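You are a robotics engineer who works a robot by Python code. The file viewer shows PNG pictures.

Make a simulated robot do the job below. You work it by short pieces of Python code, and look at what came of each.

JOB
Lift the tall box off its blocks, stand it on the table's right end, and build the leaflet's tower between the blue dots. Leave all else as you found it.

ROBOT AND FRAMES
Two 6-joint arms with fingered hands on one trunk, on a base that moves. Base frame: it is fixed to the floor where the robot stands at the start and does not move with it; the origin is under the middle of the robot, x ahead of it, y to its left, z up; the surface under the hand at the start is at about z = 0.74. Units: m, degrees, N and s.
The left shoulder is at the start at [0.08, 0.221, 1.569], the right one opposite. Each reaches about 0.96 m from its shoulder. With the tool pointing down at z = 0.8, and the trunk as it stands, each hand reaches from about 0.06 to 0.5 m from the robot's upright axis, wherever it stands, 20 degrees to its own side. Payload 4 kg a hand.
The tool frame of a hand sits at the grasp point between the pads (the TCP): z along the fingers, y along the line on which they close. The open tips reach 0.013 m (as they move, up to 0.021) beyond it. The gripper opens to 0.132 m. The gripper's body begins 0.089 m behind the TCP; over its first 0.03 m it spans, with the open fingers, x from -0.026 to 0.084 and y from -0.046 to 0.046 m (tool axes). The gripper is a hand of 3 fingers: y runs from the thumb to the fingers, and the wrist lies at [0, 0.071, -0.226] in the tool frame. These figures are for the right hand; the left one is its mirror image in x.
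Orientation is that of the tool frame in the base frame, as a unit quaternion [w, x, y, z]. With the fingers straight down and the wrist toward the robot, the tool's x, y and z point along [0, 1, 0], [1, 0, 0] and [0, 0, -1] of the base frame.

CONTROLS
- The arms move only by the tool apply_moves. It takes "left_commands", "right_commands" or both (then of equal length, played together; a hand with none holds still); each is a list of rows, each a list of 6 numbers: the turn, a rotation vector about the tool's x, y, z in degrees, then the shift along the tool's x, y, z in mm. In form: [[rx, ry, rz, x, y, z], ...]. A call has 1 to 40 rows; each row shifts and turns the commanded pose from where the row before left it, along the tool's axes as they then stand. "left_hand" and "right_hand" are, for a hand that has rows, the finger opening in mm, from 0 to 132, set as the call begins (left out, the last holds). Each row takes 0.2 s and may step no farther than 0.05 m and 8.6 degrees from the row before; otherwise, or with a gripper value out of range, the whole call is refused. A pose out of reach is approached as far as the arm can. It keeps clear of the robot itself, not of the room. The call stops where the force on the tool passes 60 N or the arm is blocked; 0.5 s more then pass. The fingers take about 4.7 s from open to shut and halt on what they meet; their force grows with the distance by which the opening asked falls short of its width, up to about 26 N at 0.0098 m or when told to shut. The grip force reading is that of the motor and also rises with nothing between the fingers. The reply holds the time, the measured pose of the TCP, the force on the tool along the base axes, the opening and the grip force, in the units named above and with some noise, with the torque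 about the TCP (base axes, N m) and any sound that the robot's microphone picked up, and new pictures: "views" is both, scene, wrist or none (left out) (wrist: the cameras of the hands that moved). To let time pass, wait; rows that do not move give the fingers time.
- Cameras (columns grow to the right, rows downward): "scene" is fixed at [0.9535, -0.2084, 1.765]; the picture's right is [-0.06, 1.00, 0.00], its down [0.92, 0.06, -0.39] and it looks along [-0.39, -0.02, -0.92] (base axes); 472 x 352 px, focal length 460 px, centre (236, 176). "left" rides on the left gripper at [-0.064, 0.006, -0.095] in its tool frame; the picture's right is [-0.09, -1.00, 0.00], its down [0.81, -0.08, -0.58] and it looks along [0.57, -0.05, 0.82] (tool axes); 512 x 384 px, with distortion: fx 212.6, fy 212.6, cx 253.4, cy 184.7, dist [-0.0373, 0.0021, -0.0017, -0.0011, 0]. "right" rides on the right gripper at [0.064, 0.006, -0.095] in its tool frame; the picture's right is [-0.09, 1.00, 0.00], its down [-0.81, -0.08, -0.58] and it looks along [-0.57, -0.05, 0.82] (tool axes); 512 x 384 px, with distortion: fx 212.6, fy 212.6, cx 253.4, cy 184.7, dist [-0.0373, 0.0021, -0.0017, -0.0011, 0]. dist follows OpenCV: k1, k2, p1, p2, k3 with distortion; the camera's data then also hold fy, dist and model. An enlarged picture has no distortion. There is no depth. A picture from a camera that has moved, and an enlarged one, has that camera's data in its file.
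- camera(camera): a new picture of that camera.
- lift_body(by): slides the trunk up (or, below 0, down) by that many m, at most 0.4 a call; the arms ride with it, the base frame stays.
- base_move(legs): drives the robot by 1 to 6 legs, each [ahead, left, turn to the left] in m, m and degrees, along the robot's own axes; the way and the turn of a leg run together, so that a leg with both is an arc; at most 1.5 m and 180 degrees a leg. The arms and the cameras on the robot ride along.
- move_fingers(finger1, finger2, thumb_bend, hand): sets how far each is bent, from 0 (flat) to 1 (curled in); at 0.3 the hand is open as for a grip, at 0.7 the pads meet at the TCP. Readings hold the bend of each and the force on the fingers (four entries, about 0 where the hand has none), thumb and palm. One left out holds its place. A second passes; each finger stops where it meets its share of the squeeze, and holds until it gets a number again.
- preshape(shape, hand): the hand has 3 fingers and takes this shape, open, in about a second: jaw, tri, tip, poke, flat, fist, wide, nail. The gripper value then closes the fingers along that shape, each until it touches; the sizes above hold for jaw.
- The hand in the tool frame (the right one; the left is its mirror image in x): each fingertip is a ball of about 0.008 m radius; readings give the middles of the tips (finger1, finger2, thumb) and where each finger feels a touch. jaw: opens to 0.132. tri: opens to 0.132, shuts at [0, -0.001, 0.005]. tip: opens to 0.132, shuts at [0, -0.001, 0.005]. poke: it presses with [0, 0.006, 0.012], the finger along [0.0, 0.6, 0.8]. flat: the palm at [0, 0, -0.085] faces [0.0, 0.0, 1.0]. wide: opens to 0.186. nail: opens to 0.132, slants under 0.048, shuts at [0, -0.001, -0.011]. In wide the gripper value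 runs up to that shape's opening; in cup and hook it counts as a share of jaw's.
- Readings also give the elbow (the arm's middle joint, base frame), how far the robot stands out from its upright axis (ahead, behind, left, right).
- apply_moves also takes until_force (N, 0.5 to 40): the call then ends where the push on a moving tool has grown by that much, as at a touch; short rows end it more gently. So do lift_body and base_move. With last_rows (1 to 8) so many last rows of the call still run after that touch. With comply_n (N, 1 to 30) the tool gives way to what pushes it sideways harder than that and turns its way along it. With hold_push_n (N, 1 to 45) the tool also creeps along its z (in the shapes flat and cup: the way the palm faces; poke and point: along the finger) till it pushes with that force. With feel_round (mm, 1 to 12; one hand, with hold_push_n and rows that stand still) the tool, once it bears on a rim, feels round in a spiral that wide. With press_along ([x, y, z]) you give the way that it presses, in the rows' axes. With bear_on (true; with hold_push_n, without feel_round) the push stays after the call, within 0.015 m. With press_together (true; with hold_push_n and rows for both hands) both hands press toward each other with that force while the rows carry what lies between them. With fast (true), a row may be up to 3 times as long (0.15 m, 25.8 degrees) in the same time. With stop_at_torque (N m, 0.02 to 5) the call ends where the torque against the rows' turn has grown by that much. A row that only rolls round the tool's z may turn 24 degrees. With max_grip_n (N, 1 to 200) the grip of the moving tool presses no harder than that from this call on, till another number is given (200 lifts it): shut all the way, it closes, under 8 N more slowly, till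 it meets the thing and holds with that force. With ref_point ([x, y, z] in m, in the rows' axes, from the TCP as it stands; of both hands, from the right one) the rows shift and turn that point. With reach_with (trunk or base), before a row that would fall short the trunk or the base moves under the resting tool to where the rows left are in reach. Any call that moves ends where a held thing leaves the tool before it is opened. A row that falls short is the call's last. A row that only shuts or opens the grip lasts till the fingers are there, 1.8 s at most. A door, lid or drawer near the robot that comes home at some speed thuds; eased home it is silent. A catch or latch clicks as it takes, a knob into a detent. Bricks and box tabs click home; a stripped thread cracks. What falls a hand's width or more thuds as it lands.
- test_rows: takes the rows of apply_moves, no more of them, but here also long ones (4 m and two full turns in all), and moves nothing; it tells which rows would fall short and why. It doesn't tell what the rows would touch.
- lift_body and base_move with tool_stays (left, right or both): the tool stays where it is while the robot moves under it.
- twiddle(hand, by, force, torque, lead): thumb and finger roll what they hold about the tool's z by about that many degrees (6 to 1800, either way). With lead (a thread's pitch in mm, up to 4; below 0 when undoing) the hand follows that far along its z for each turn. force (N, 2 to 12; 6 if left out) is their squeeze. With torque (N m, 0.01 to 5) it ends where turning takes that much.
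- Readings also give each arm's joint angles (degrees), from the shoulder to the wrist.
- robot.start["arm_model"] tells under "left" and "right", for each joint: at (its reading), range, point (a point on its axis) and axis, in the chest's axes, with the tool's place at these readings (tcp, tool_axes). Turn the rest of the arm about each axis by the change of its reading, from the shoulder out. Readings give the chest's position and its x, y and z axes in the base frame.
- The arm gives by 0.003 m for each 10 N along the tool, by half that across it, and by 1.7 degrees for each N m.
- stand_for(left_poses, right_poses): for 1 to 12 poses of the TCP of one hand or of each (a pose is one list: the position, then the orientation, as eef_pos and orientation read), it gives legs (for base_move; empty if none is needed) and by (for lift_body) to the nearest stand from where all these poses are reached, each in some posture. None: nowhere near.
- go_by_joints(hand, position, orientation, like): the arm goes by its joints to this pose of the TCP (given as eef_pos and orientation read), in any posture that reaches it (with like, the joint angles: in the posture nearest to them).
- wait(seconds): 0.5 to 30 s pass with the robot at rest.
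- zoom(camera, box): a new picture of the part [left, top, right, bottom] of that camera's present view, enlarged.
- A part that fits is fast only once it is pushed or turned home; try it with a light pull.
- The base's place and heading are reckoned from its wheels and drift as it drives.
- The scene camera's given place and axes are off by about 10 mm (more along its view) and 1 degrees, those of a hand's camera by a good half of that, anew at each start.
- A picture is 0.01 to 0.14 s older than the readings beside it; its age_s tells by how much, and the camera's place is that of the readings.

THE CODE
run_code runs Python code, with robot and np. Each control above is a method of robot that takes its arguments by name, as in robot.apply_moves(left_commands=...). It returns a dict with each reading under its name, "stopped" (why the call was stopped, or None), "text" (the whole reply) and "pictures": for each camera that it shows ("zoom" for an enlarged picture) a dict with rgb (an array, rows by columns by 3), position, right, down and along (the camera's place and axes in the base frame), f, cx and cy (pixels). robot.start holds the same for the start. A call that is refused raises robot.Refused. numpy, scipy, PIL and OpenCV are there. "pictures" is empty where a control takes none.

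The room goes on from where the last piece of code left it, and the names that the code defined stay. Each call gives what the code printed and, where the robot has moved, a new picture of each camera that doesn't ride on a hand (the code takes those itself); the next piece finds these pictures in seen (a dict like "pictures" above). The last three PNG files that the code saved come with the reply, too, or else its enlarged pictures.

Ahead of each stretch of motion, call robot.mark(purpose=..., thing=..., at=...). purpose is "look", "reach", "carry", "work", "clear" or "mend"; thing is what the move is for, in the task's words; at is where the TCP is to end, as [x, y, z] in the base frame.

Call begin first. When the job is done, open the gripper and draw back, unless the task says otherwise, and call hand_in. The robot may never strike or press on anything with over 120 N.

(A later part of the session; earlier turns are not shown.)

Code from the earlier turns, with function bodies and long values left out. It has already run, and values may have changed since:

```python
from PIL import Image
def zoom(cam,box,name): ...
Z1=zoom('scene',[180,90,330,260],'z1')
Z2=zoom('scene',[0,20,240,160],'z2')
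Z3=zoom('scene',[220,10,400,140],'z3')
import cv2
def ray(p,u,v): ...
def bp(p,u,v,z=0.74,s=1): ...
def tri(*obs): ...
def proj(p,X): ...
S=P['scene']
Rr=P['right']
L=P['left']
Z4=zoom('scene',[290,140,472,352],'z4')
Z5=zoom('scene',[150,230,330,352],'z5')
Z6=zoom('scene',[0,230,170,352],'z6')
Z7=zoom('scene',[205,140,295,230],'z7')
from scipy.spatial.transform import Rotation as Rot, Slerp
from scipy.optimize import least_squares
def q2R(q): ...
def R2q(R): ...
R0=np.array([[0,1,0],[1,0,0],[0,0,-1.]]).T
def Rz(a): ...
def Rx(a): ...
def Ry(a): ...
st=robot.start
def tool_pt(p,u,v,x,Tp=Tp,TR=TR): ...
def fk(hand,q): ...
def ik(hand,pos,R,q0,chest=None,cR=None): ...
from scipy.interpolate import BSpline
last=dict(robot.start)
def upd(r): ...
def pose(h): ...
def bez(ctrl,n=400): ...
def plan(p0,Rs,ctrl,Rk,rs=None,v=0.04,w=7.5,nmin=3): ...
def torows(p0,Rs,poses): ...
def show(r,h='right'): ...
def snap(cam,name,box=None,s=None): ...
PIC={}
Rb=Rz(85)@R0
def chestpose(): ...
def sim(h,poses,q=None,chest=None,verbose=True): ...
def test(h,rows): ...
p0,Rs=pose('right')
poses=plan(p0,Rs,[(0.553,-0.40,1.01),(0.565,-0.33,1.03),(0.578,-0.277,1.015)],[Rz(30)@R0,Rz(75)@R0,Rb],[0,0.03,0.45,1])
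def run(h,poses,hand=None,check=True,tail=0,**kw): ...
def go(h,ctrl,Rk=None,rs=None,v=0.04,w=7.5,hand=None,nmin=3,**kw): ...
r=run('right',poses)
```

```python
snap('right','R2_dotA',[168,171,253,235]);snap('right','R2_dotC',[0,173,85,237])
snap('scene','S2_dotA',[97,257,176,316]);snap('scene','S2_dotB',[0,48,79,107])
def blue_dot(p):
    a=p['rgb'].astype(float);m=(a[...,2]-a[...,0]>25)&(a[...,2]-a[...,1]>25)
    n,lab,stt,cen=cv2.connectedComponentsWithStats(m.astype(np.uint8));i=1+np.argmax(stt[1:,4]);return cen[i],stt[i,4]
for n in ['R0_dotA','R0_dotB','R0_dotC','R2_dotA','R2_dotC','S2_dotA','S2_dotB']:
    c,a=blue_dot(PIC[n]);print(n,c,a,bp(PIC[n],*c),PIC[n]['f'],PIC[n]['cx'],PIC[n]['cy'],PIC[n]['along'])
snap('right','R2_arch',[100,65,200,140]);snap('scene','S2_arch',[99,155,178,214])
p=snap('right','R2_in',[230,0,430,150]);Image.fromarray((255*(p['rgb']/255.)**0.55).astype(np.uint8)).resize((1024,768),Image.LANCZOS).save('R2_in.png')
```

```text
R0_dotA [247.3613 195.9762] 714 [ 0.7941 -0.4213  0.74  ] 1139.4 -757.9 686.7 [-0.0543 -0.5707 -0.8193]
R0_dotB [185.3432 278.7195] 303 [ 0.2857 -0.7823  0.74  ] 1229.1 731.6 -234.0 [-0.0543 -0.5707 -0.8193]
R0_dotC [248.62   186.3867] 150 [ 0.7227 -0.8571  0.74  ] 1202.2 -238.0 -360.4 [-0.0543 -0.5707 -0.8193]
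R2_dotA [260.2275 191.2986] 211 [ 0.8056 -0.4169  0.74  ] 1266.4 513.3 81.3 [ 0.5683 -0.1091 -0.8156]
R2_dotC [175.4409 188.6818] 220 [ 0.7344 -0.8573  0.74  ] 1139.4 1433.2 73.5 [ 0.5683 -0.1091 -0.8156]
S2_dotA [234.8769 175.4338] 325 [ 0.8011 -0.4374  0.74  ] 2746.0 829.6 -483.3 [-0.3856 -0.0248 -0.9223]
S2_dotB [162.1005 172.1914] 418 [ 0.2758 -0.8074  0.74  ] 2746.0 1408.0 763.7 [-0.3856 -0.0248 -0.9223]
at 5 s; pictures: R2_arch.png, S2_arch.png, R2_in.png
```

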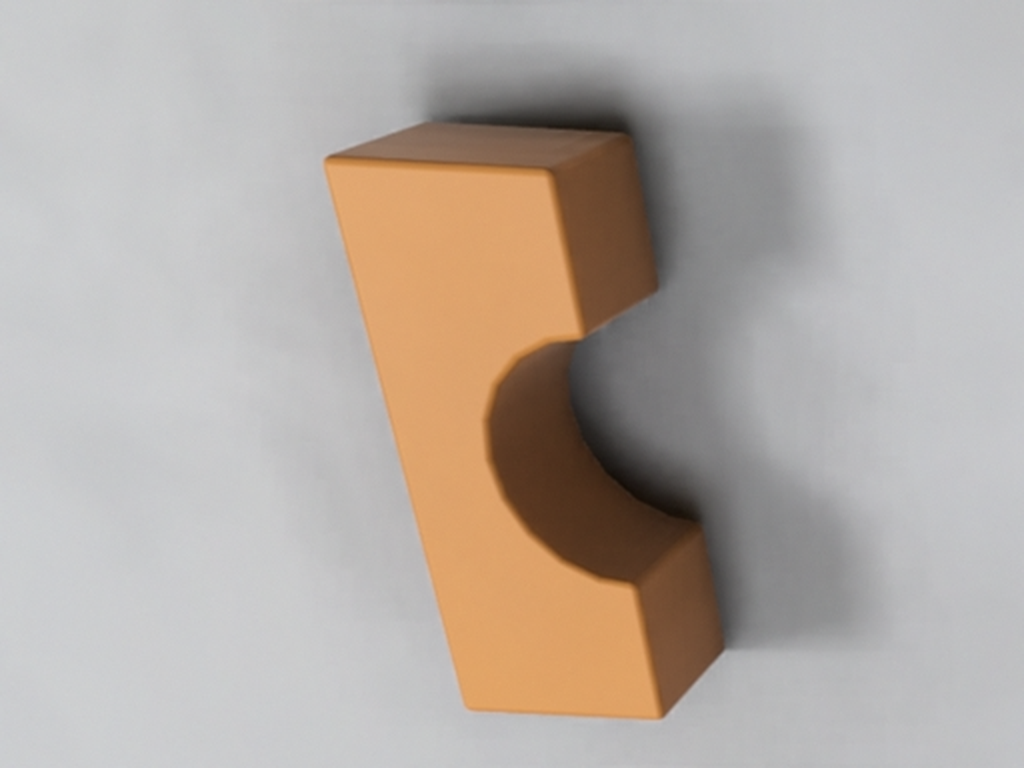

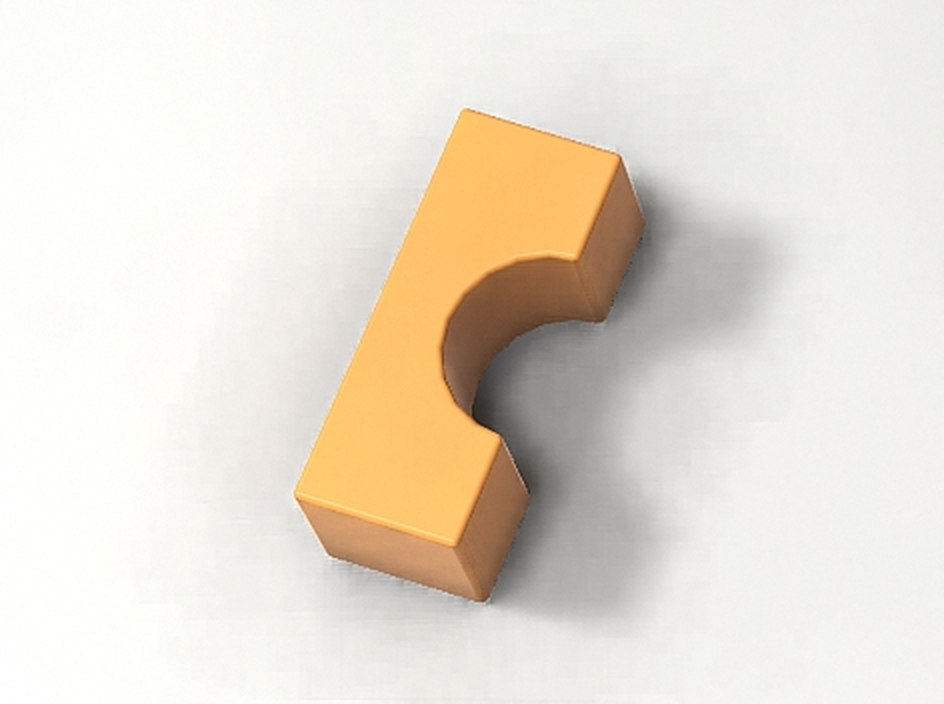

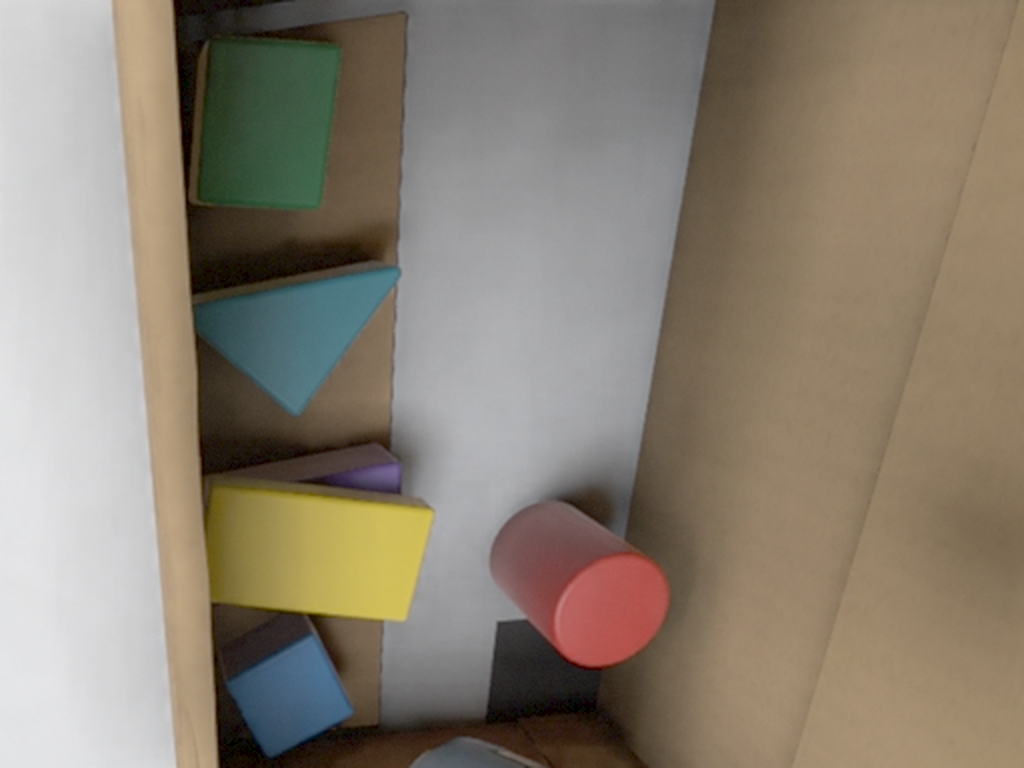

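View /workdir/runs/start0/R0_arch.png

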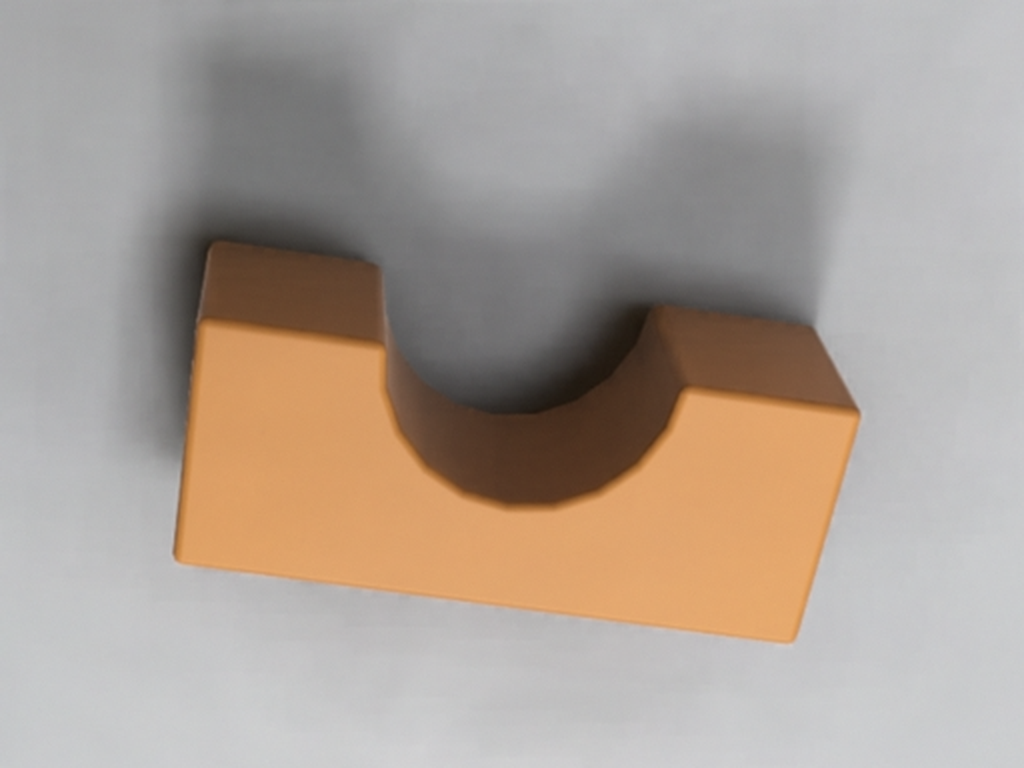

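```python
OBS=[]  # (pic, point, u, v, sigma px) in the picture's own pixels
def ob(pic,sig=1.0,**pts):
    s=PIC[pic]['s']
    for k,(u,v) in pts.items(): OBS.append((pic,k,u/s,v/s,sig))
for n in ['R0_dotA','R0_dotB','R0_dotC','R2_dotA','R2_dotC','S2_dotA','S2_dotB']:
    c,a=blue_dot(PIC[n]);OBS.append((n,'T_'+n[3:],c[0]+.5,c[1]+.5,1.0))
ob('R0_arch',1.5,a1=(173,560),a2=(200,319),a3=(860,411),a4=(795,644),a5=(385,345),a6=(686,389),T_a2=(210,240),T_a3=(815,325))
ob('R2_arch',1.5,a1=(324,159),a2=(552,170),a3=(662,719),a4=(467,710),a5=(583,338),a6=(636,584),T_a2=(630,132),T_a3=(727,648))
ob('S2_arch',1.5,a1=(464,107),a2=(621,155),a3=(456,546),a4=(294,495),a5=(576,261),a6=(501,434),T_a2=(646,222),T_a3=(486,604))
ob('R0',0.7,s1=(423,11),s2=(599,752));ob('Z2',1,s1=(828,556),s2=(180,463))
ob('R2',0.7,b1=(817,693));ob('Z7',2,b1=(103,556))
ob('R2_in',1.5,g1=(210,38),g2=(342,43),g3=(321,209),g4=(197,205),t2=(403,266),t3=(297,417),y2=(434,509),y3=(405,621),c1=(406,12))
ob('Z7',1.5,g1=(326,90),g2=(429,119),g3=(396,212),g4=(291,181),t2=(466,272),t3=(350,365),y2=(470,449),y3=(430,554),c1=(502,154))
TIPS=[('R2',0,968/3,476/3),('R2',1,958/3,575/3),('R2',2,534/3,565/3),('R1',0,991/3,473/3),('R1',1,979/3,571/3),('R1',2,517/3,564/3)]
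CAL=dict(right=np.zeros(6),scene=np.zeros(6),left=np.zeros(6));ZT=0.74
BASE={}  # per stand of the base: x,y,yaw of the odometry frame in the true frame
STAND=0
def cal(p,c=None,dp=None,b=None):
    c=CAL[p['cam']] if c is None else c
    R=np.stack([p['right'],p['down'],p['along']],1);R=Rot.from_matrix(R).as_matrix();o=np.array(p['position'])+R@c[:3];R=R@Rot.from_rotvec(c[3:]).as_matrix()
    if dp is not None: o=o+dp[:3];R=Rot.from_rotvec(dp[3:]).as_matrix()@R
    if b is not None: M=Rot.from_rotvec([0,0,b[2]]).as_matrix();o=M@o+[b[0],b[1],0];R=M@R
    q=dict(p);q.update(position=o,right=R[:,0],down=R[:,1],along=R[:,2]);return q
def bundle(tips=True,verbose=True,tipsig=2.0):
    global ZT,PTS,DP
    names=sorted({o[1] for o in OBS});keys=sorted({(PIC[o[0]]['cam'],PIC[o[0]]['state']['t']) for o in OBS if PIC[o[0]]['cam']!='scene'})
    stands=sorted({PIC[o[0]].get('stand',0) for o in OBS if PIC[o[0]]['cam']!='scene'}-{0})
    X0=[]
    for n in names:
        oo=[(cal(PIC[o[0]]),o[2],o[3]) for o in OBS if o[1]==n];X0.append(tri(*oo)[0] if len(oo)>1 else bp(*oo[0]))
    nk=len(keys);ns=len(stands);x0=np.r_[CAL['right'],CAL['scene'],CAL['left'],ZT,np.zeros(6*nk+3*ns),np.ravel(X0)]
    pics=sorted({o[0] for o in OBS});G={pn:[o for o in OBS if o[0]==pn] for pn in pics}
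    def f(x,rep=False):
        C=dict(right=x[:6],scene=x[6:12],left=x[12:18]);zt=x[18];D=x[19:19+6*nk].reshape(-1,6);B=x[19+6*nk:19+6*nk+3*ns].reshape(-1,3);X=x[19+6*nk+3*ns:].reshape(-1,3);res=[]
        for pn in pics:
            p=PIC[pn];hand=p['cam']!='scene'
            q=cal(p,C[p['cam']],D[keys.index((p['cam'],p['state']['t']))] if hand else None,B[stands.index(p['stand'])] if hand and p.get('stand',0) else None)
            e=proj(q,X[[names.index(o[1]) for o in G[pn]]])-np.array([o[2:4] for o in G[pn]]);res.append((e/np.array([o[4] for o in G[pn]])[:,None]).ravel())
            if rep: print(pn,{o[1]:tuple(v.round(1).tolist()) for o,v in zip(G[pn],e)})
        for pn,i,u,v in TIPS:
            p=PIC[pn];h=p['cam'];sg=1 if h=='right' else -1
            t=dict(p);t.update(CT[h]);e=proj(cal(t,C[h]),np.array(p['state'][h+'_fingertips'][i]))[0]-[u,v]
            if tips:res.append(e/(tipsig*p['f']/212.6))
            if rep:print('tip',pn,i,e.round(1))
        res+=[C['right']/[.004,.004,.004,.008,.008,.008],C['left']/[.004,.004,.004,.008,.008,.008],C['scene']/[.008,.008,.015,.015,.015,.015],[(zt-.74)/.01],(D/[.0004,.0004,.0004,.0015,.0015,.0015]).ravel(),(B/[.02,.02,.03]).ravel()]
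        res.append([(X[i,2]-zt)/.0005 for i,n in enumerate(names) if n.startswith('T_')])
        return np.concatenate(res)
    s=least_squares(f,x0,x_scale=0.001,loss='soft_l1',f_scale=2.0);x=s.x
    if verbose:f(x,True)
    sd=np.sqrt(np.diag(np.linalg.inv(s.jac.T@s.jac)))
    CAL.update(right=x[:6],scene=x[6:12],left=x[12:18]);ZT=x[18];PTS=dict(zip(names,x[19+6*nk+3*ns:].reshape(-1,3)));DP=dict(zip(keys,x[19:19+6*nk].reshape(-1,6)))
    BASE.update(dict(zip(stands,x[19+6*nk:19+6*nk+3*ns].reshape(-1,3))))
    print('cost',s.cost,'right',x[:6],sd[:6],'\nscene',x[6:12],'ZT',ZT,sd[18],BASE)
CT={}
for h,p in [('right',Rr),('left',L)]:
    tp=np.array(st[h+'_eef_pos']);tr=q2R(st[h+'_orientation'])
    CT[h]=dict(position=tr.T@(p['position']-tp),right=tr.T@p['right'],down=tr.T@p['down'],along=tr.T@p['along']);print(CT[h])
bundle(False,False);bundle(True)
for k,v in PTS.items():print(k,v)
```

```text
{'position': array([ 0.0635,  0.0047, -0.096 ]), 'right': array([-0.0932,  0.9957, -0.0018]), 'down': array([-0.8158, -0.0773, -0.5731]), 'along': array([-0.5707, -0.052 ,  0.8195])}
{'position': array([-0.0629,  0.0058, -0.0949]), 'right': array([-0.0926, -0.9957, -0.001 ]), 'down': array([ 0.8143, -0.0751, -0.5756]), 'along': array([ 0.5731, -0.0541,  0.8177])}
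cost 5.5280811117103905 right [ 0.0013 -0.0053 -0.0054  0.0011  0.001   0.0024] [0.001  0.0026 0.0037 0.0022 0.0043 0.0056] 
scene [-0.0021  0.0027  0.0032  0.0009  0.0195 -0.0111] ZT 0.7359363135918627 0.005423678064345715 {}
R0 {'s1': (-0.1, -0.0), 's2': (0.0, -0.0)}
R0_arch {'a1': (0.6, 0.2), 'a2': (0.1, -0.4), 'a3': (0.2, 0.2), 'a4': (-0.2, -0.3), 'a5': (0.1, 0.3), 'a6': (-0.8, -0.5), 'T_a2': (0.3, 0.1), 'T_a3': (-0.2, 0.1)}
R0_dotA {'T_dotA': (-0.0, -0.2)}
R0_dotB {'T_dotB': (0.0, -0.1)}
R0_dotC {'T_dotC': (0.0, 0.3)}
R2 {'b1': (0.3, -0.1)}
R2_arch {'a1': (-0.1, -0.4), 'a2': (-0.6, -0.0), 'a3': (0.3, -0.2), 'a4': (-0.2, 0.3), 'a5': (0.5, -0.2), 'a6': (-0.9, 1.0), 'T_a2': (0.3, 0.2), 'T_a3': (-0.2, 0.6)}
R2_dotA {'T_dotA': (-0.4, -0.2)}
R2_dotC {'T_dotC': (0.2, -0.2)}
R2_in {'g1': (0.3, -0.1), 'g2': (-0.2, 0.1), 'g3': (-0.1, 0.0), 'g4': (0.3, -0.1), 't2': (0.2, -0.1), 't3': (-0.1, 0.0), 'y2': (0.1, -0.0), 'y3': (-0.1, 0.0), 'c1': (0.1, -0.0)}
S2_arch {'a1': (0.3, -0.2), 'a2': (0.1, 0.2), 'a3': (-0.0, -0.1), 'a4': (-0.1, 0.0), 'a5': (-0.1, -0.3), 'a6': (0.4, 0.7), 'T_a2': (0.0, -1.0), 'T_a3': (0.4, -0.1)}
S2_dotA {'T_dotA': (0.1, 0.3)}
S2_dotB {'T_dotB': (-0.1, -0.0)}
Z2 {'s1': (-0.1, 0.3), 's2': (0.0, -0.0)}
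Z7 {'b1': (-1.1, -0.1), 'g1': (-0.4, 0.1), 'g2': (0.3, -0.1), 'g3': (0.1, -0.0), 'g4': (-0.4, 0.1), 't2': (-0.2, 0.1), 't3': (0.1, -0.0), 'y2': (-0.1, 0.0), 'y3': (0.1, -0.0), 'c1': (-0.1, 0.0)}
tip R2 0 [ 2.2 -1.3]
tip R2 1 [0.6 0.1]
tip R2 2 [ 0.4 -0.4]
tip R1 0 [-0.7  0.7]
tip R1 1 [-0.4  0.4]
tip R1 2 [0.7 1. ]
cost 7.695177538152842 right [ 0.0023 -0.0033 -0.0088  0.0005  0.0026 -0.0006] [0.0007 0.0006 0.001  0.0021 0.0036 0.0044] 
scene [ 0.0007  0.0038 -0.0068  0.0022  0.0177 -0.014 ] ZT 0.7373120761039016 0.0031275011813146508 {}
T_a2 [ 0.533  -0.4169  0.7372]
T_a3 [ 0.6174 -0.4366  0.7372]
T_dotA [ 0.8046 -0.4154  0.7374]
T_dotB [ 0.2839 -0.7863  0.7373]
T_dotC [ 0.7324 -0.8639  0.7373]
a1 [ 0.5257 -0.4492  0.7712]
a2 [ 0.5333 -0.417   0.7705]
a3 [ 0.6173 -0.4368  0.7708]
a4 [ 0.6097 -0.4693  0.7713]
a5 [ 0.5564 -0.4226  0.7705]
a6 [ 0.5944 -0.4313  0.7715]
b1 [ 0.6895 -0.2711  0.95  ]
c1 [ 0.4775 -0.1746  0.7392]
g1 [ 0.4762 -0.231   0.7732]
g2 [ 0.4832 -0.1984  0.773 ]
g3 [ 0.5166 -0.2065  0.7762]
g4 [ 0.5097 -0.2392  0.7776]
s1 [ 0.4394 -0.2855  0.7428]
s2 [ 0.4044 -0.7081  0.7398]
t2 [ 0.5339 -0.1844  0.7743]
t3 [ 0.5666 -0.2169  0.7745]
y2 [ 0.5963 -0.1803  0.7904]
y3 [ 0.6291 -0.1897  0.7904]
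at 5 s; pictures: none, as the robot has not moved
```

```python
def C(n): 
    p=PIC[n];return cal(p)
def B(n,u,v,z): return bp(C(n),u,v,z,PIC[n]['s'])
print([B('Z1',u,v,0.95) for u,v in [(257,497),(624,556),(667,118),(333,72)]])
print('bottom',B('Z1',273,624,ZT),B('Z1',574,668,ZT),B('Z1',608,299,ZT))
print('wall',[B('R2_in',u,v,0.95) for u,v in [(113,0),(175,0),(178,767),(218,767)]])
print('left wall foot',B('R2_in',716,0,ZT),B('R2_in',598,700,ZT),'cyl top',B('R2_in',611,611,ZT+0.068),B('Z7',637,561,ZT+0.068))
print(tri((C('R2_in'),611/2,611/2),(C('Z7'),637/2,561/2)))
print('blue',[B('R2_in',u,v,ZT+0.037) for u,v in [(226,683),(315,632),(354,712),(269,758)]])
print('table right edge',B('R0',490,989,ZT),B('R0',1030,988,ZT),'near',B('S0',0,97,ZT),B('S0',1410,305,ZT),'far',B('R2',0,767,ZT),B('R2',950,724,ZT))
for z in (0.96,0.98,1.0):print('stand top',[B('Z2',u,v,z) for u,v in [(25,138),(828,243)]])
print(B('Z2',876,304,ZT))
print(tri((C('R0'),0/3,1090/3),(C('Z2'),200/2,160/2)))
for z in (0.96,0.98,1.0):print(B('R0',0,1090,z),B('R0',130,1150,z))
snap('right','R2_green',[40,200,160,290]);snap('right','R2_far',[270,200,400,310])
```

```text
[array([ 0.6874, -0.2704,  0.95  ]), array([ 0.7023, -0.1038,  0.95  ]), array([ 0.4753, -0.0878,  0.95  ]), array([ 0.4628, -0.2545,  0.95  ])]
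bottom [ 0.6898 -0.2707  0.7373] [ 0.702  -0.1031  0.7373] [ 0.4767 -0.0903  0.7373]
wall [array([ 0.4867, -0.2565,  0.95  ]), array([ 0.4881, -0.2492,  0.95  ]), array([ 0.5884, -0.2639,  0.95  ]), array([ 0.5897, -0.2569,  0.95  ])]
left wall foot [ 0.4903 -0.0902  0.7373] [ 0.6939 -0.1048  0.7373] cyl top [ 0.6316 -0.1311  0.8053] [ 0.6317 -0.1317  0.8053]
(array([ 0.6316, -0.1315,  0.8055]), [0.0002, 0.0002])
blue [array([ 0.6459, -0.2478,  0.7743]), array([ 0.6334, -0.216 ,  0.7743]), array([ 0.6647, -0.2045,  0.7743]), array([ 0.677 , -0.2358,  0.7743])]
table right edge [ 0.1683 -1.1331  0.7373] [ 0.7993 -1.1919  0.7373] near [ 0.1456 -0.8964  0.7373] [0.2617 0.3871 0.7373] far [ 0.8975 -1.1305  0.7373] [ 0.9866 -0.1738  0.7373]
stand top [array([ 0.3286, -0.7319,  0.96  ]), array([ 0.3601, -0.2862,  0.96  ])]
stand top [array([ 0.3442, -0.719 ,  0.98  ]), array([ 0.3749, -0.2843,  0.98  ])]
stand top [array([ 0.3598, -0.706 ,  1.    ]), array([ 0.3897, -0.2823,  1.    ])]
[ 0.2425 -0.2708  0.7373]
(array([ 0.3178, -0.5931,  0.9803]), [0.0439, 0.0439])
[ 0.1672 -0.6643  0.96  ] [ 0.158  -0.7694  0.96  ]
[ 0.2629 -0.5826  0.98  ] [ 0.256 -0.662  0.98 ]
[ 0.3587 -0.5009  1.    ] [ 0.354  -0.5546  1.    ]
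at 5 s; pictures: R2_green.png, R2_far.png
```

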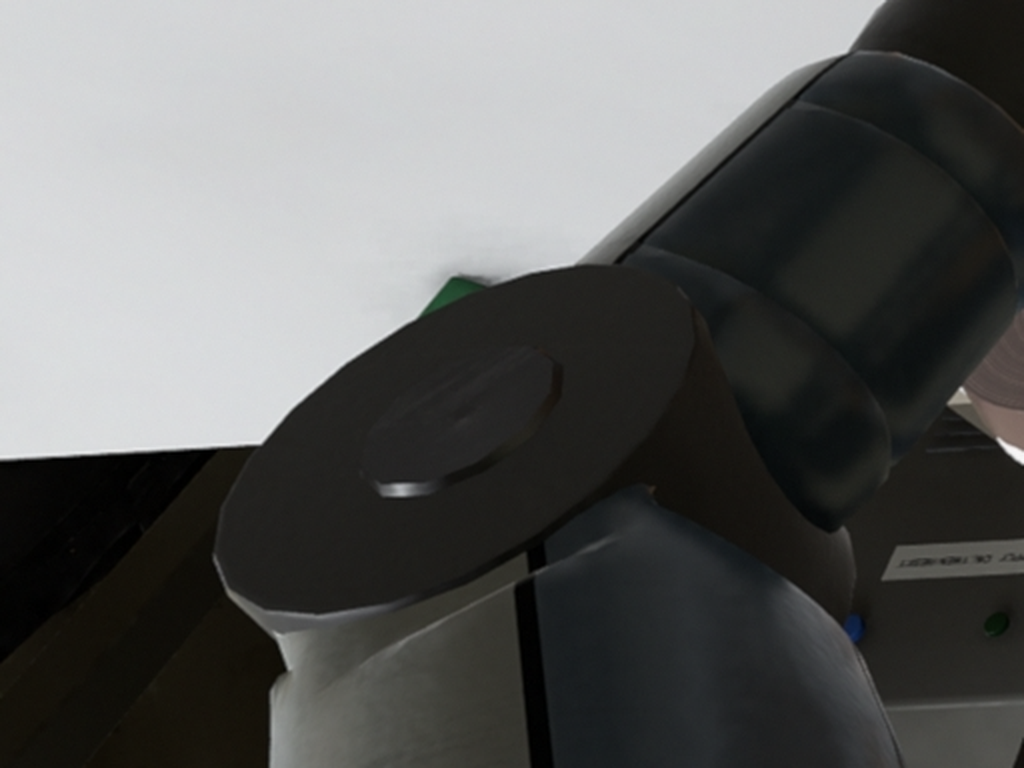

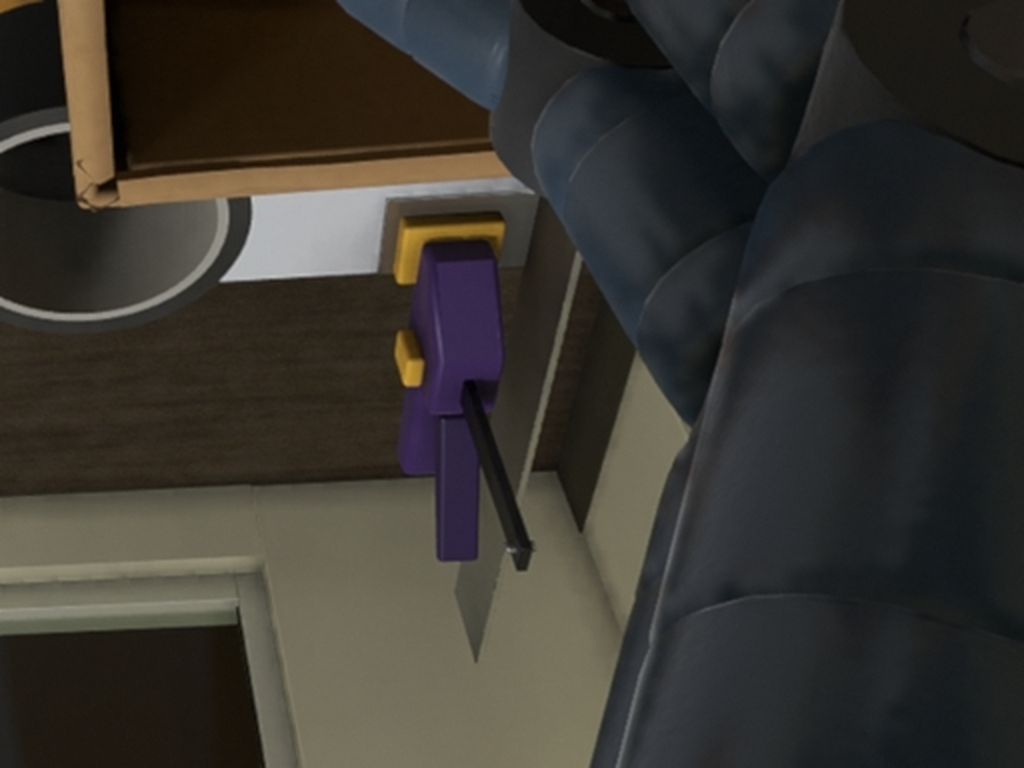

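```python
Rb=Rz(85.9)@R0
robot.mark(purpose='reach',thing='tall box',at=[0.575,-0.259,0.918])
r=go('right',[(0.575,-0.259,0.99),(0.575,-0.259,0.96),(0.575,-0.259,0.918)],[Rb],v=0.025,hand=32)
r=upd(robot.apply_moves(right_commands=[[0]*6],right_hand=0));show(r)
snap('right','R3');snap('scene','S3_in',[195,110,315,255])
A,_=tri((C('L0'),478/3,472/3),(C('Z4'),745/2,258/2));print(A,_)
o,d1=ray(C('L0'),478/3,472/3);_,d2=ray(C('L0'),0,135/3);n=np.cross(d1,d2)
o2,d=ray(C('Z4'),565/2,512/2);print('ridge far',o2+d*((o-o2)@n)/(d@n))
```

```text
7 rows
t 7.5 stopped None
  eef_pos [0.5756, -0.2569, 0.9191]
  orientation [0.0, 0.035, 0.999, 0.001]
  contact_force [-0.2, 0.2, -0.1]
  wrist_torque [-0.02, -0.01, -0.01]
  opening 0.0323
  grasp_force 0.0
  finger forces [0.0, 0.1, 0.0, 0.0, 0.0, 0.0]
  fingertips [[0.0115, 0.0246, 0.0053], [-0.0119, 0.0246, 0.0042], [-0.0003, -0.0254, 0.0038]]
  joint angles [-4.0, 20.1, 0.0, 62.2, -39.5, -89.2, -78.9]
  elbow [0.2428, -0.2089, 1.2286]
  chest [0.0042, -0.0011, 1.5685] base [0.0002, -0.0002, -0.0]
  + right joints allow a turn about the tool's z of [260.0, -80.0]
t 9.3 stopped None
  eef_pos [0.5764, -0.258, 0.9183]
  orientation [-0.001, 0.034, 0.999, 0.001]
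  contact_force [-0.1, -0.4, -0.2]
  wrist_torque [0.05, 0.0, 0.03]
  opening 0.0042
  grasp_force 25.7
  finger forces [11.2, 11.1, 0.0, 0.0, 22.3, 0.0]
  fingertips [[0.0115, 0.006, 0.0052], [-0.0117, 0.006, 0.005], [-0.001, -0.0111, 0.0028]]
  joint angles [-3.9, 20.1, 0.0, 62.3, -39.4, -89.1, -79.1]
  elbow [0.2465, -0.2105, 1.2291]
  chest [0.0044, -0.0014, 1.5684] base [0.0002, -0.0002, -0.0]
  + left_mean force [-0.01, -0.2, 0.07]
  + right_mean force [0.22, -0.19, 0.04]
  + right_touch [[0.0112, 0.0012, 0.005], [-0.011, 0.0004, 0.0036], [0.0005, -0.0052, 0.0033]]
  + right joints allow a turn about the tool's z of [260.0, -80.0]
[0.6785 0.1138 0.9672] [0.0012, 0.0012]
ridge far [0.8208 0.0156 0.9486]
at 9 s; pictures: scene, R3.png, S3_in.png
```

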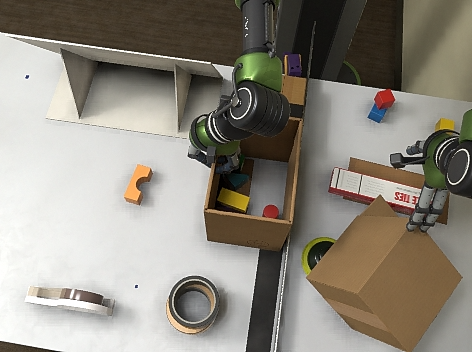

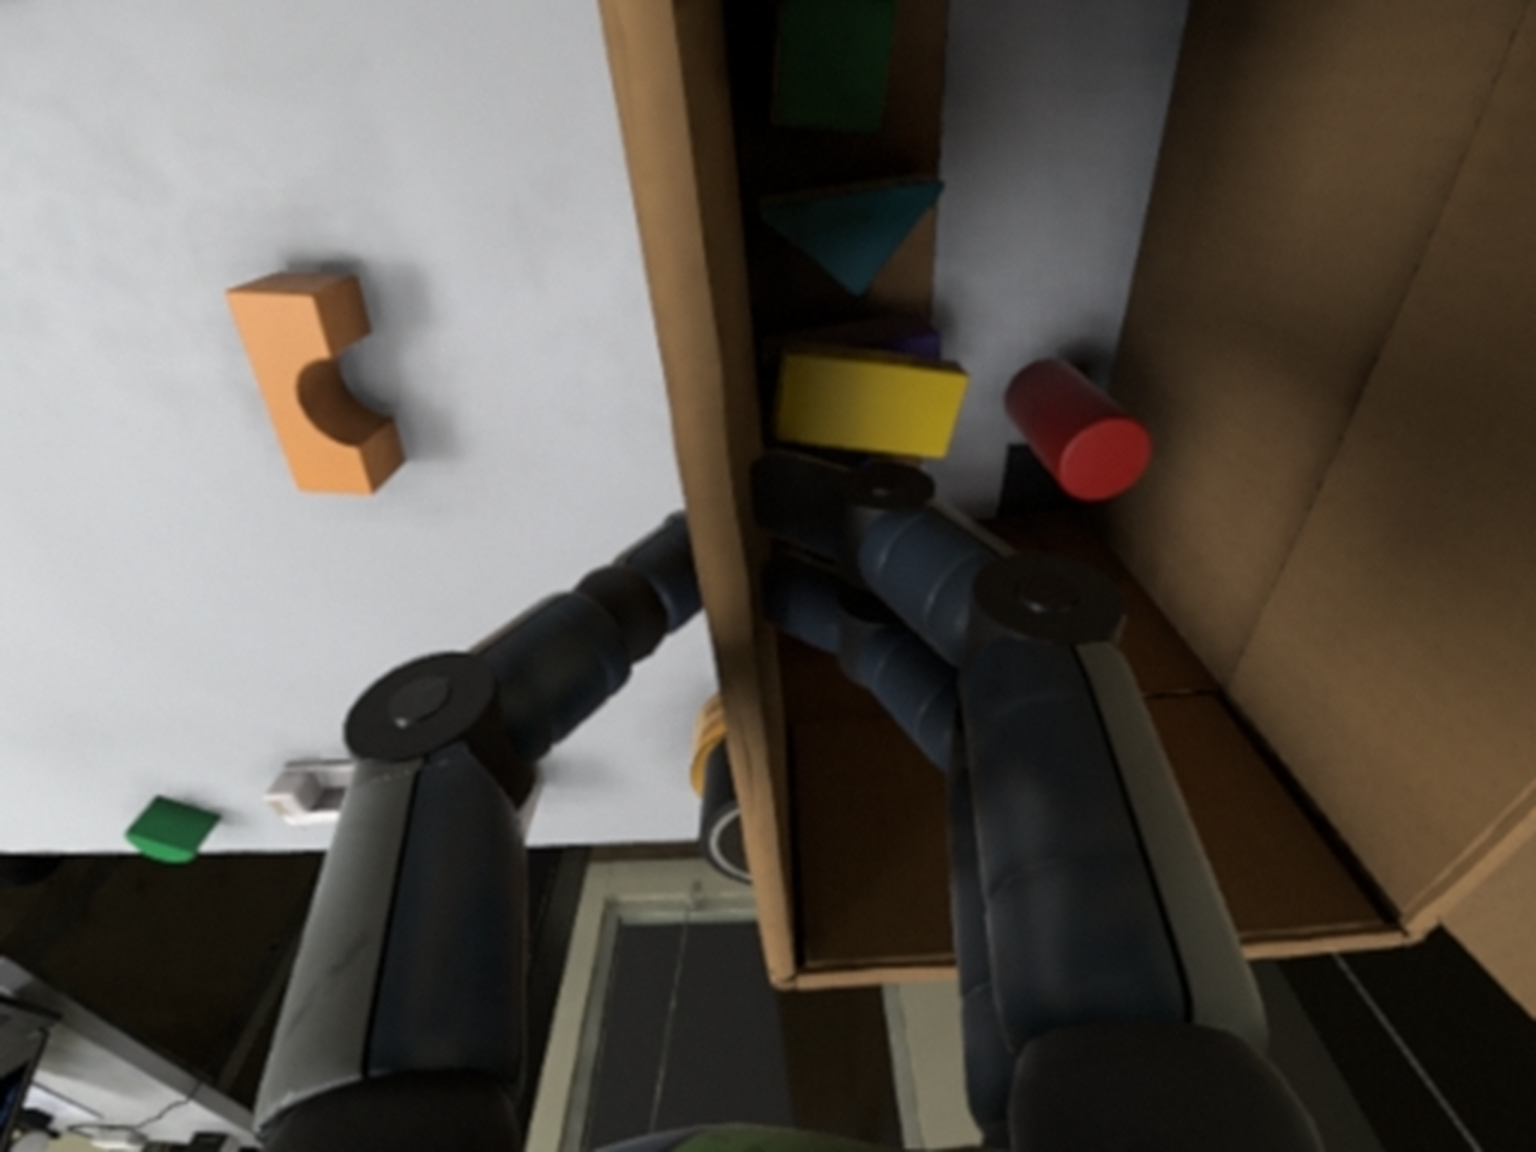

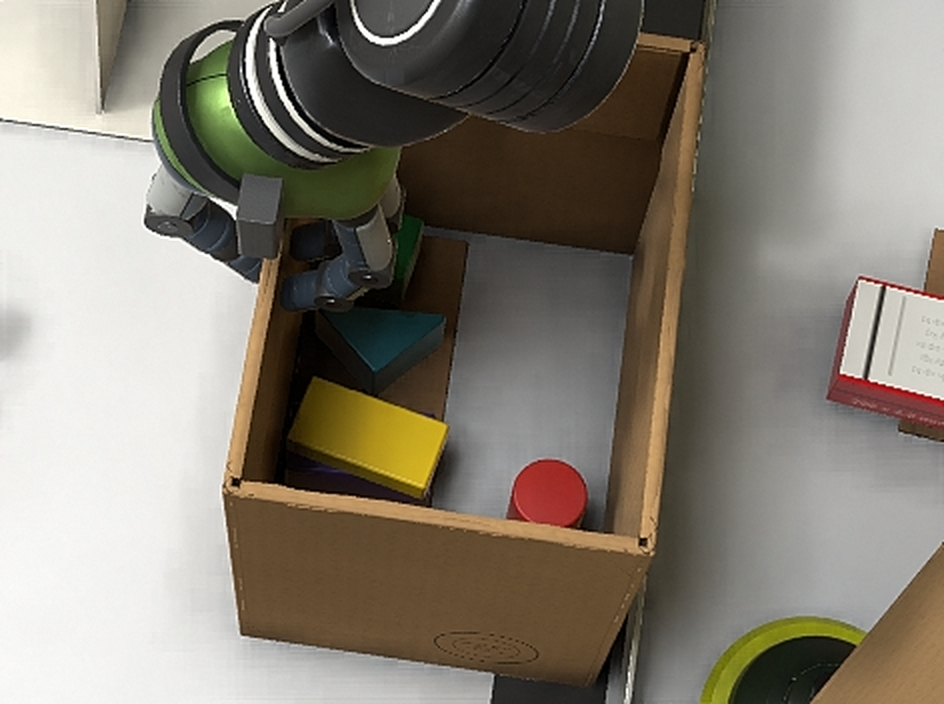

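```python
p0,Rs=pose('right')
robot.mark(purpose='carry',thing='tall box',at=[0.576,-0.258,1.03])
r=upd(robot.apply_moves(right_commands=[[0,0,0,0,0,-2],[0,0,0,0,0,-3],[0,0,0,0,0,-3],[0,0,0,0,0,-4]]));show(r)
snap('right','R4');snap('scene','S4_in',[195,110,315,255])
```

```text
t 10.6 stopped None
  eef_pos [0.5746, -0.2577, 0.9293]
  orientation [-0.001, 0.034, 0.999, 0.001]
  contact_force [-0.2, 0.6, -1.6]
  wrist_torque [-0.03, 0.03, 0.0]
  opening 0.0043
  grasp_force 26.6
  finger forces [11.8, 12.1, 0.1, 0.1, 23.5, 0.0]
  fingertips [[0.0115, 0.006, 0.0052], [-0.0118, 0.0057, 0.0041], [-0.001, -0.0111, 0.0028]]
  joint angles [-3.9, 19.4, 0.0, 65.1, -39.5, -90.8, -80.5]
  elbow [0.2409, -0.2115, 1.228]
  chest [0.0046, -0.0011, 1.5685] base [0.0002, -0.0002, -0.0]
  + right_touch [[0.0111, 0.0006, 0.0039], [-0.0122, 0.0003, 0.0042], [0.0003, -0.0049, 0.0037]]
  + right joints allow a turn about the tool's z of [260.0, -80.0]
at 11 s; pictures: scene, R4.png, S4_in.png
```

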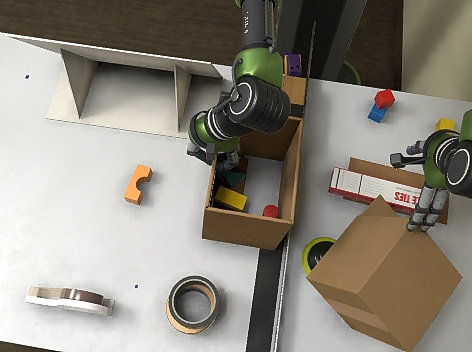

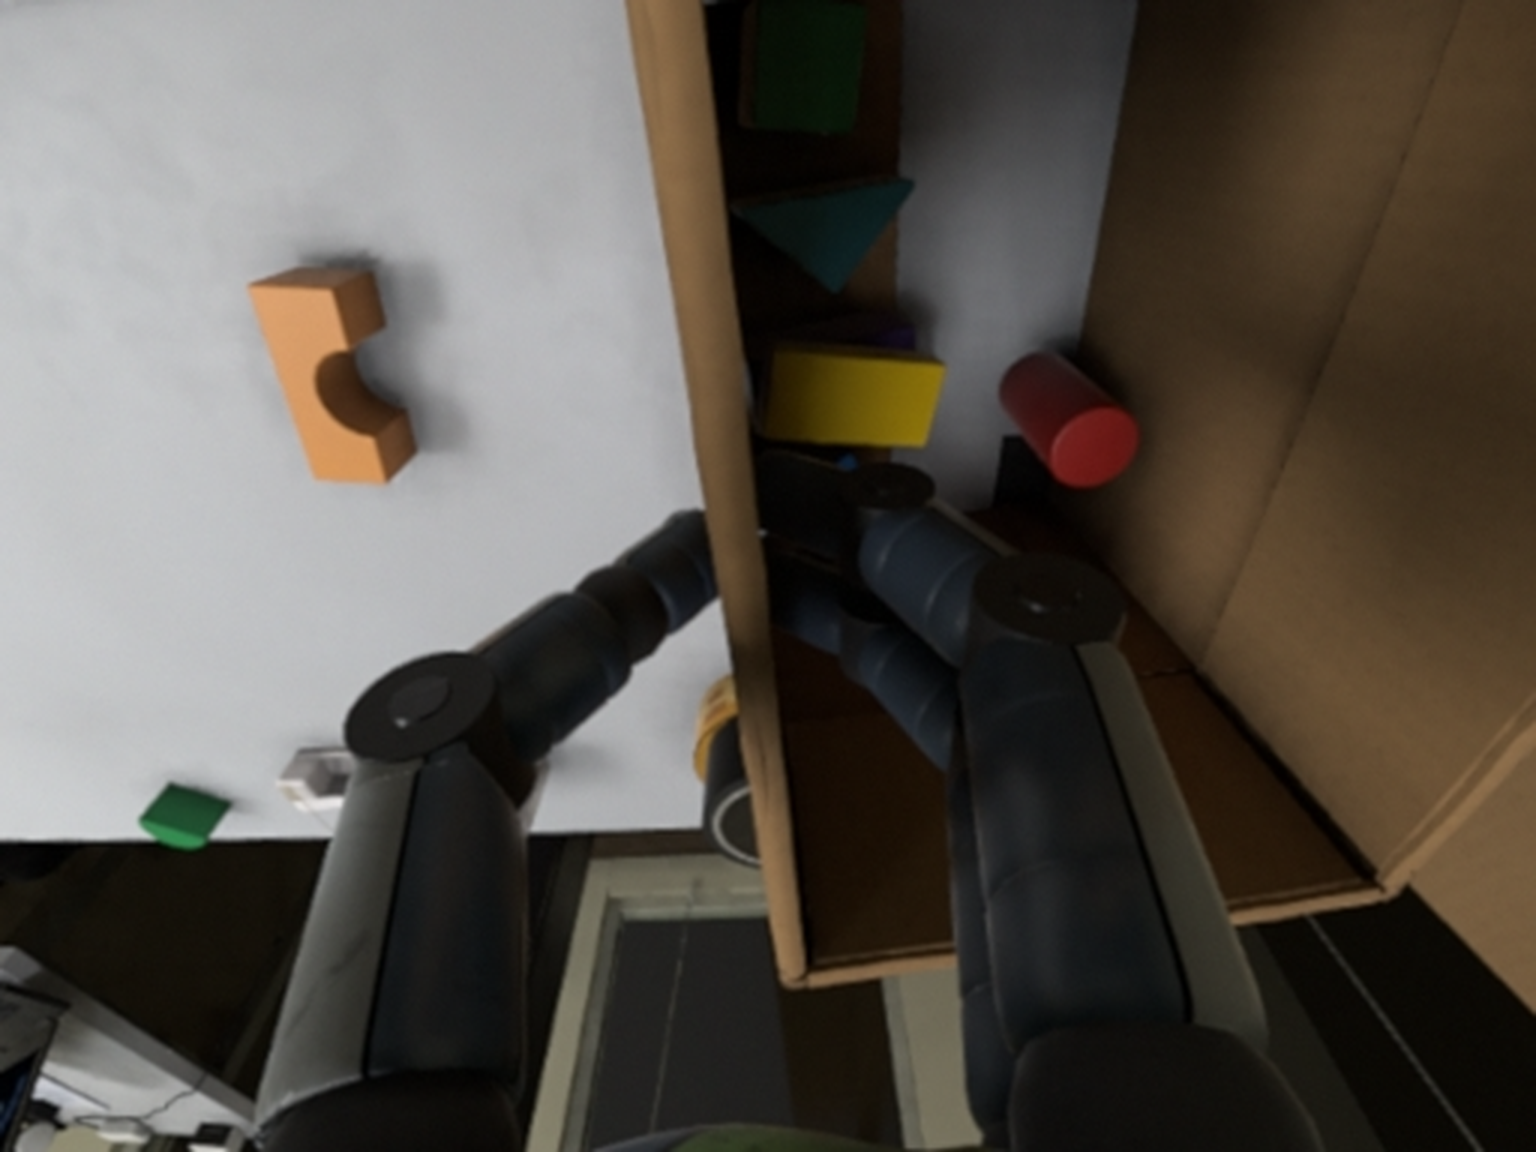

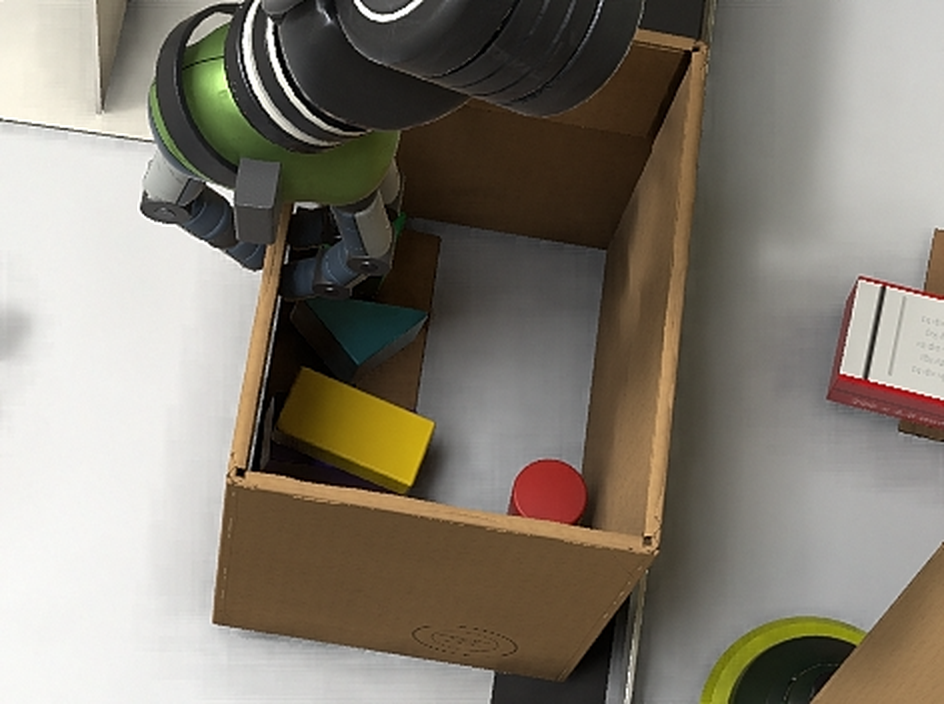

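```python
def bright(p,g=0.5):
    a=(255*(p['rgb']/255.)**g).astype(np.uint8);s=p['s'];Image.fromarray(a).resize((a.shape[1]*s,a.shape[0]*s),Image.LANCZOS).save(p['name']+'.png')
bright(snap('right','R4_in',[215,0,415,165]))
bright(snap('scene','S4_z',[205,140,295,230]))
snap('right','R4_arch',[60,85,165,165])
```

```text
at 11 s; pictures: R4_in.png, S4_z.png, R4_arch.png
```

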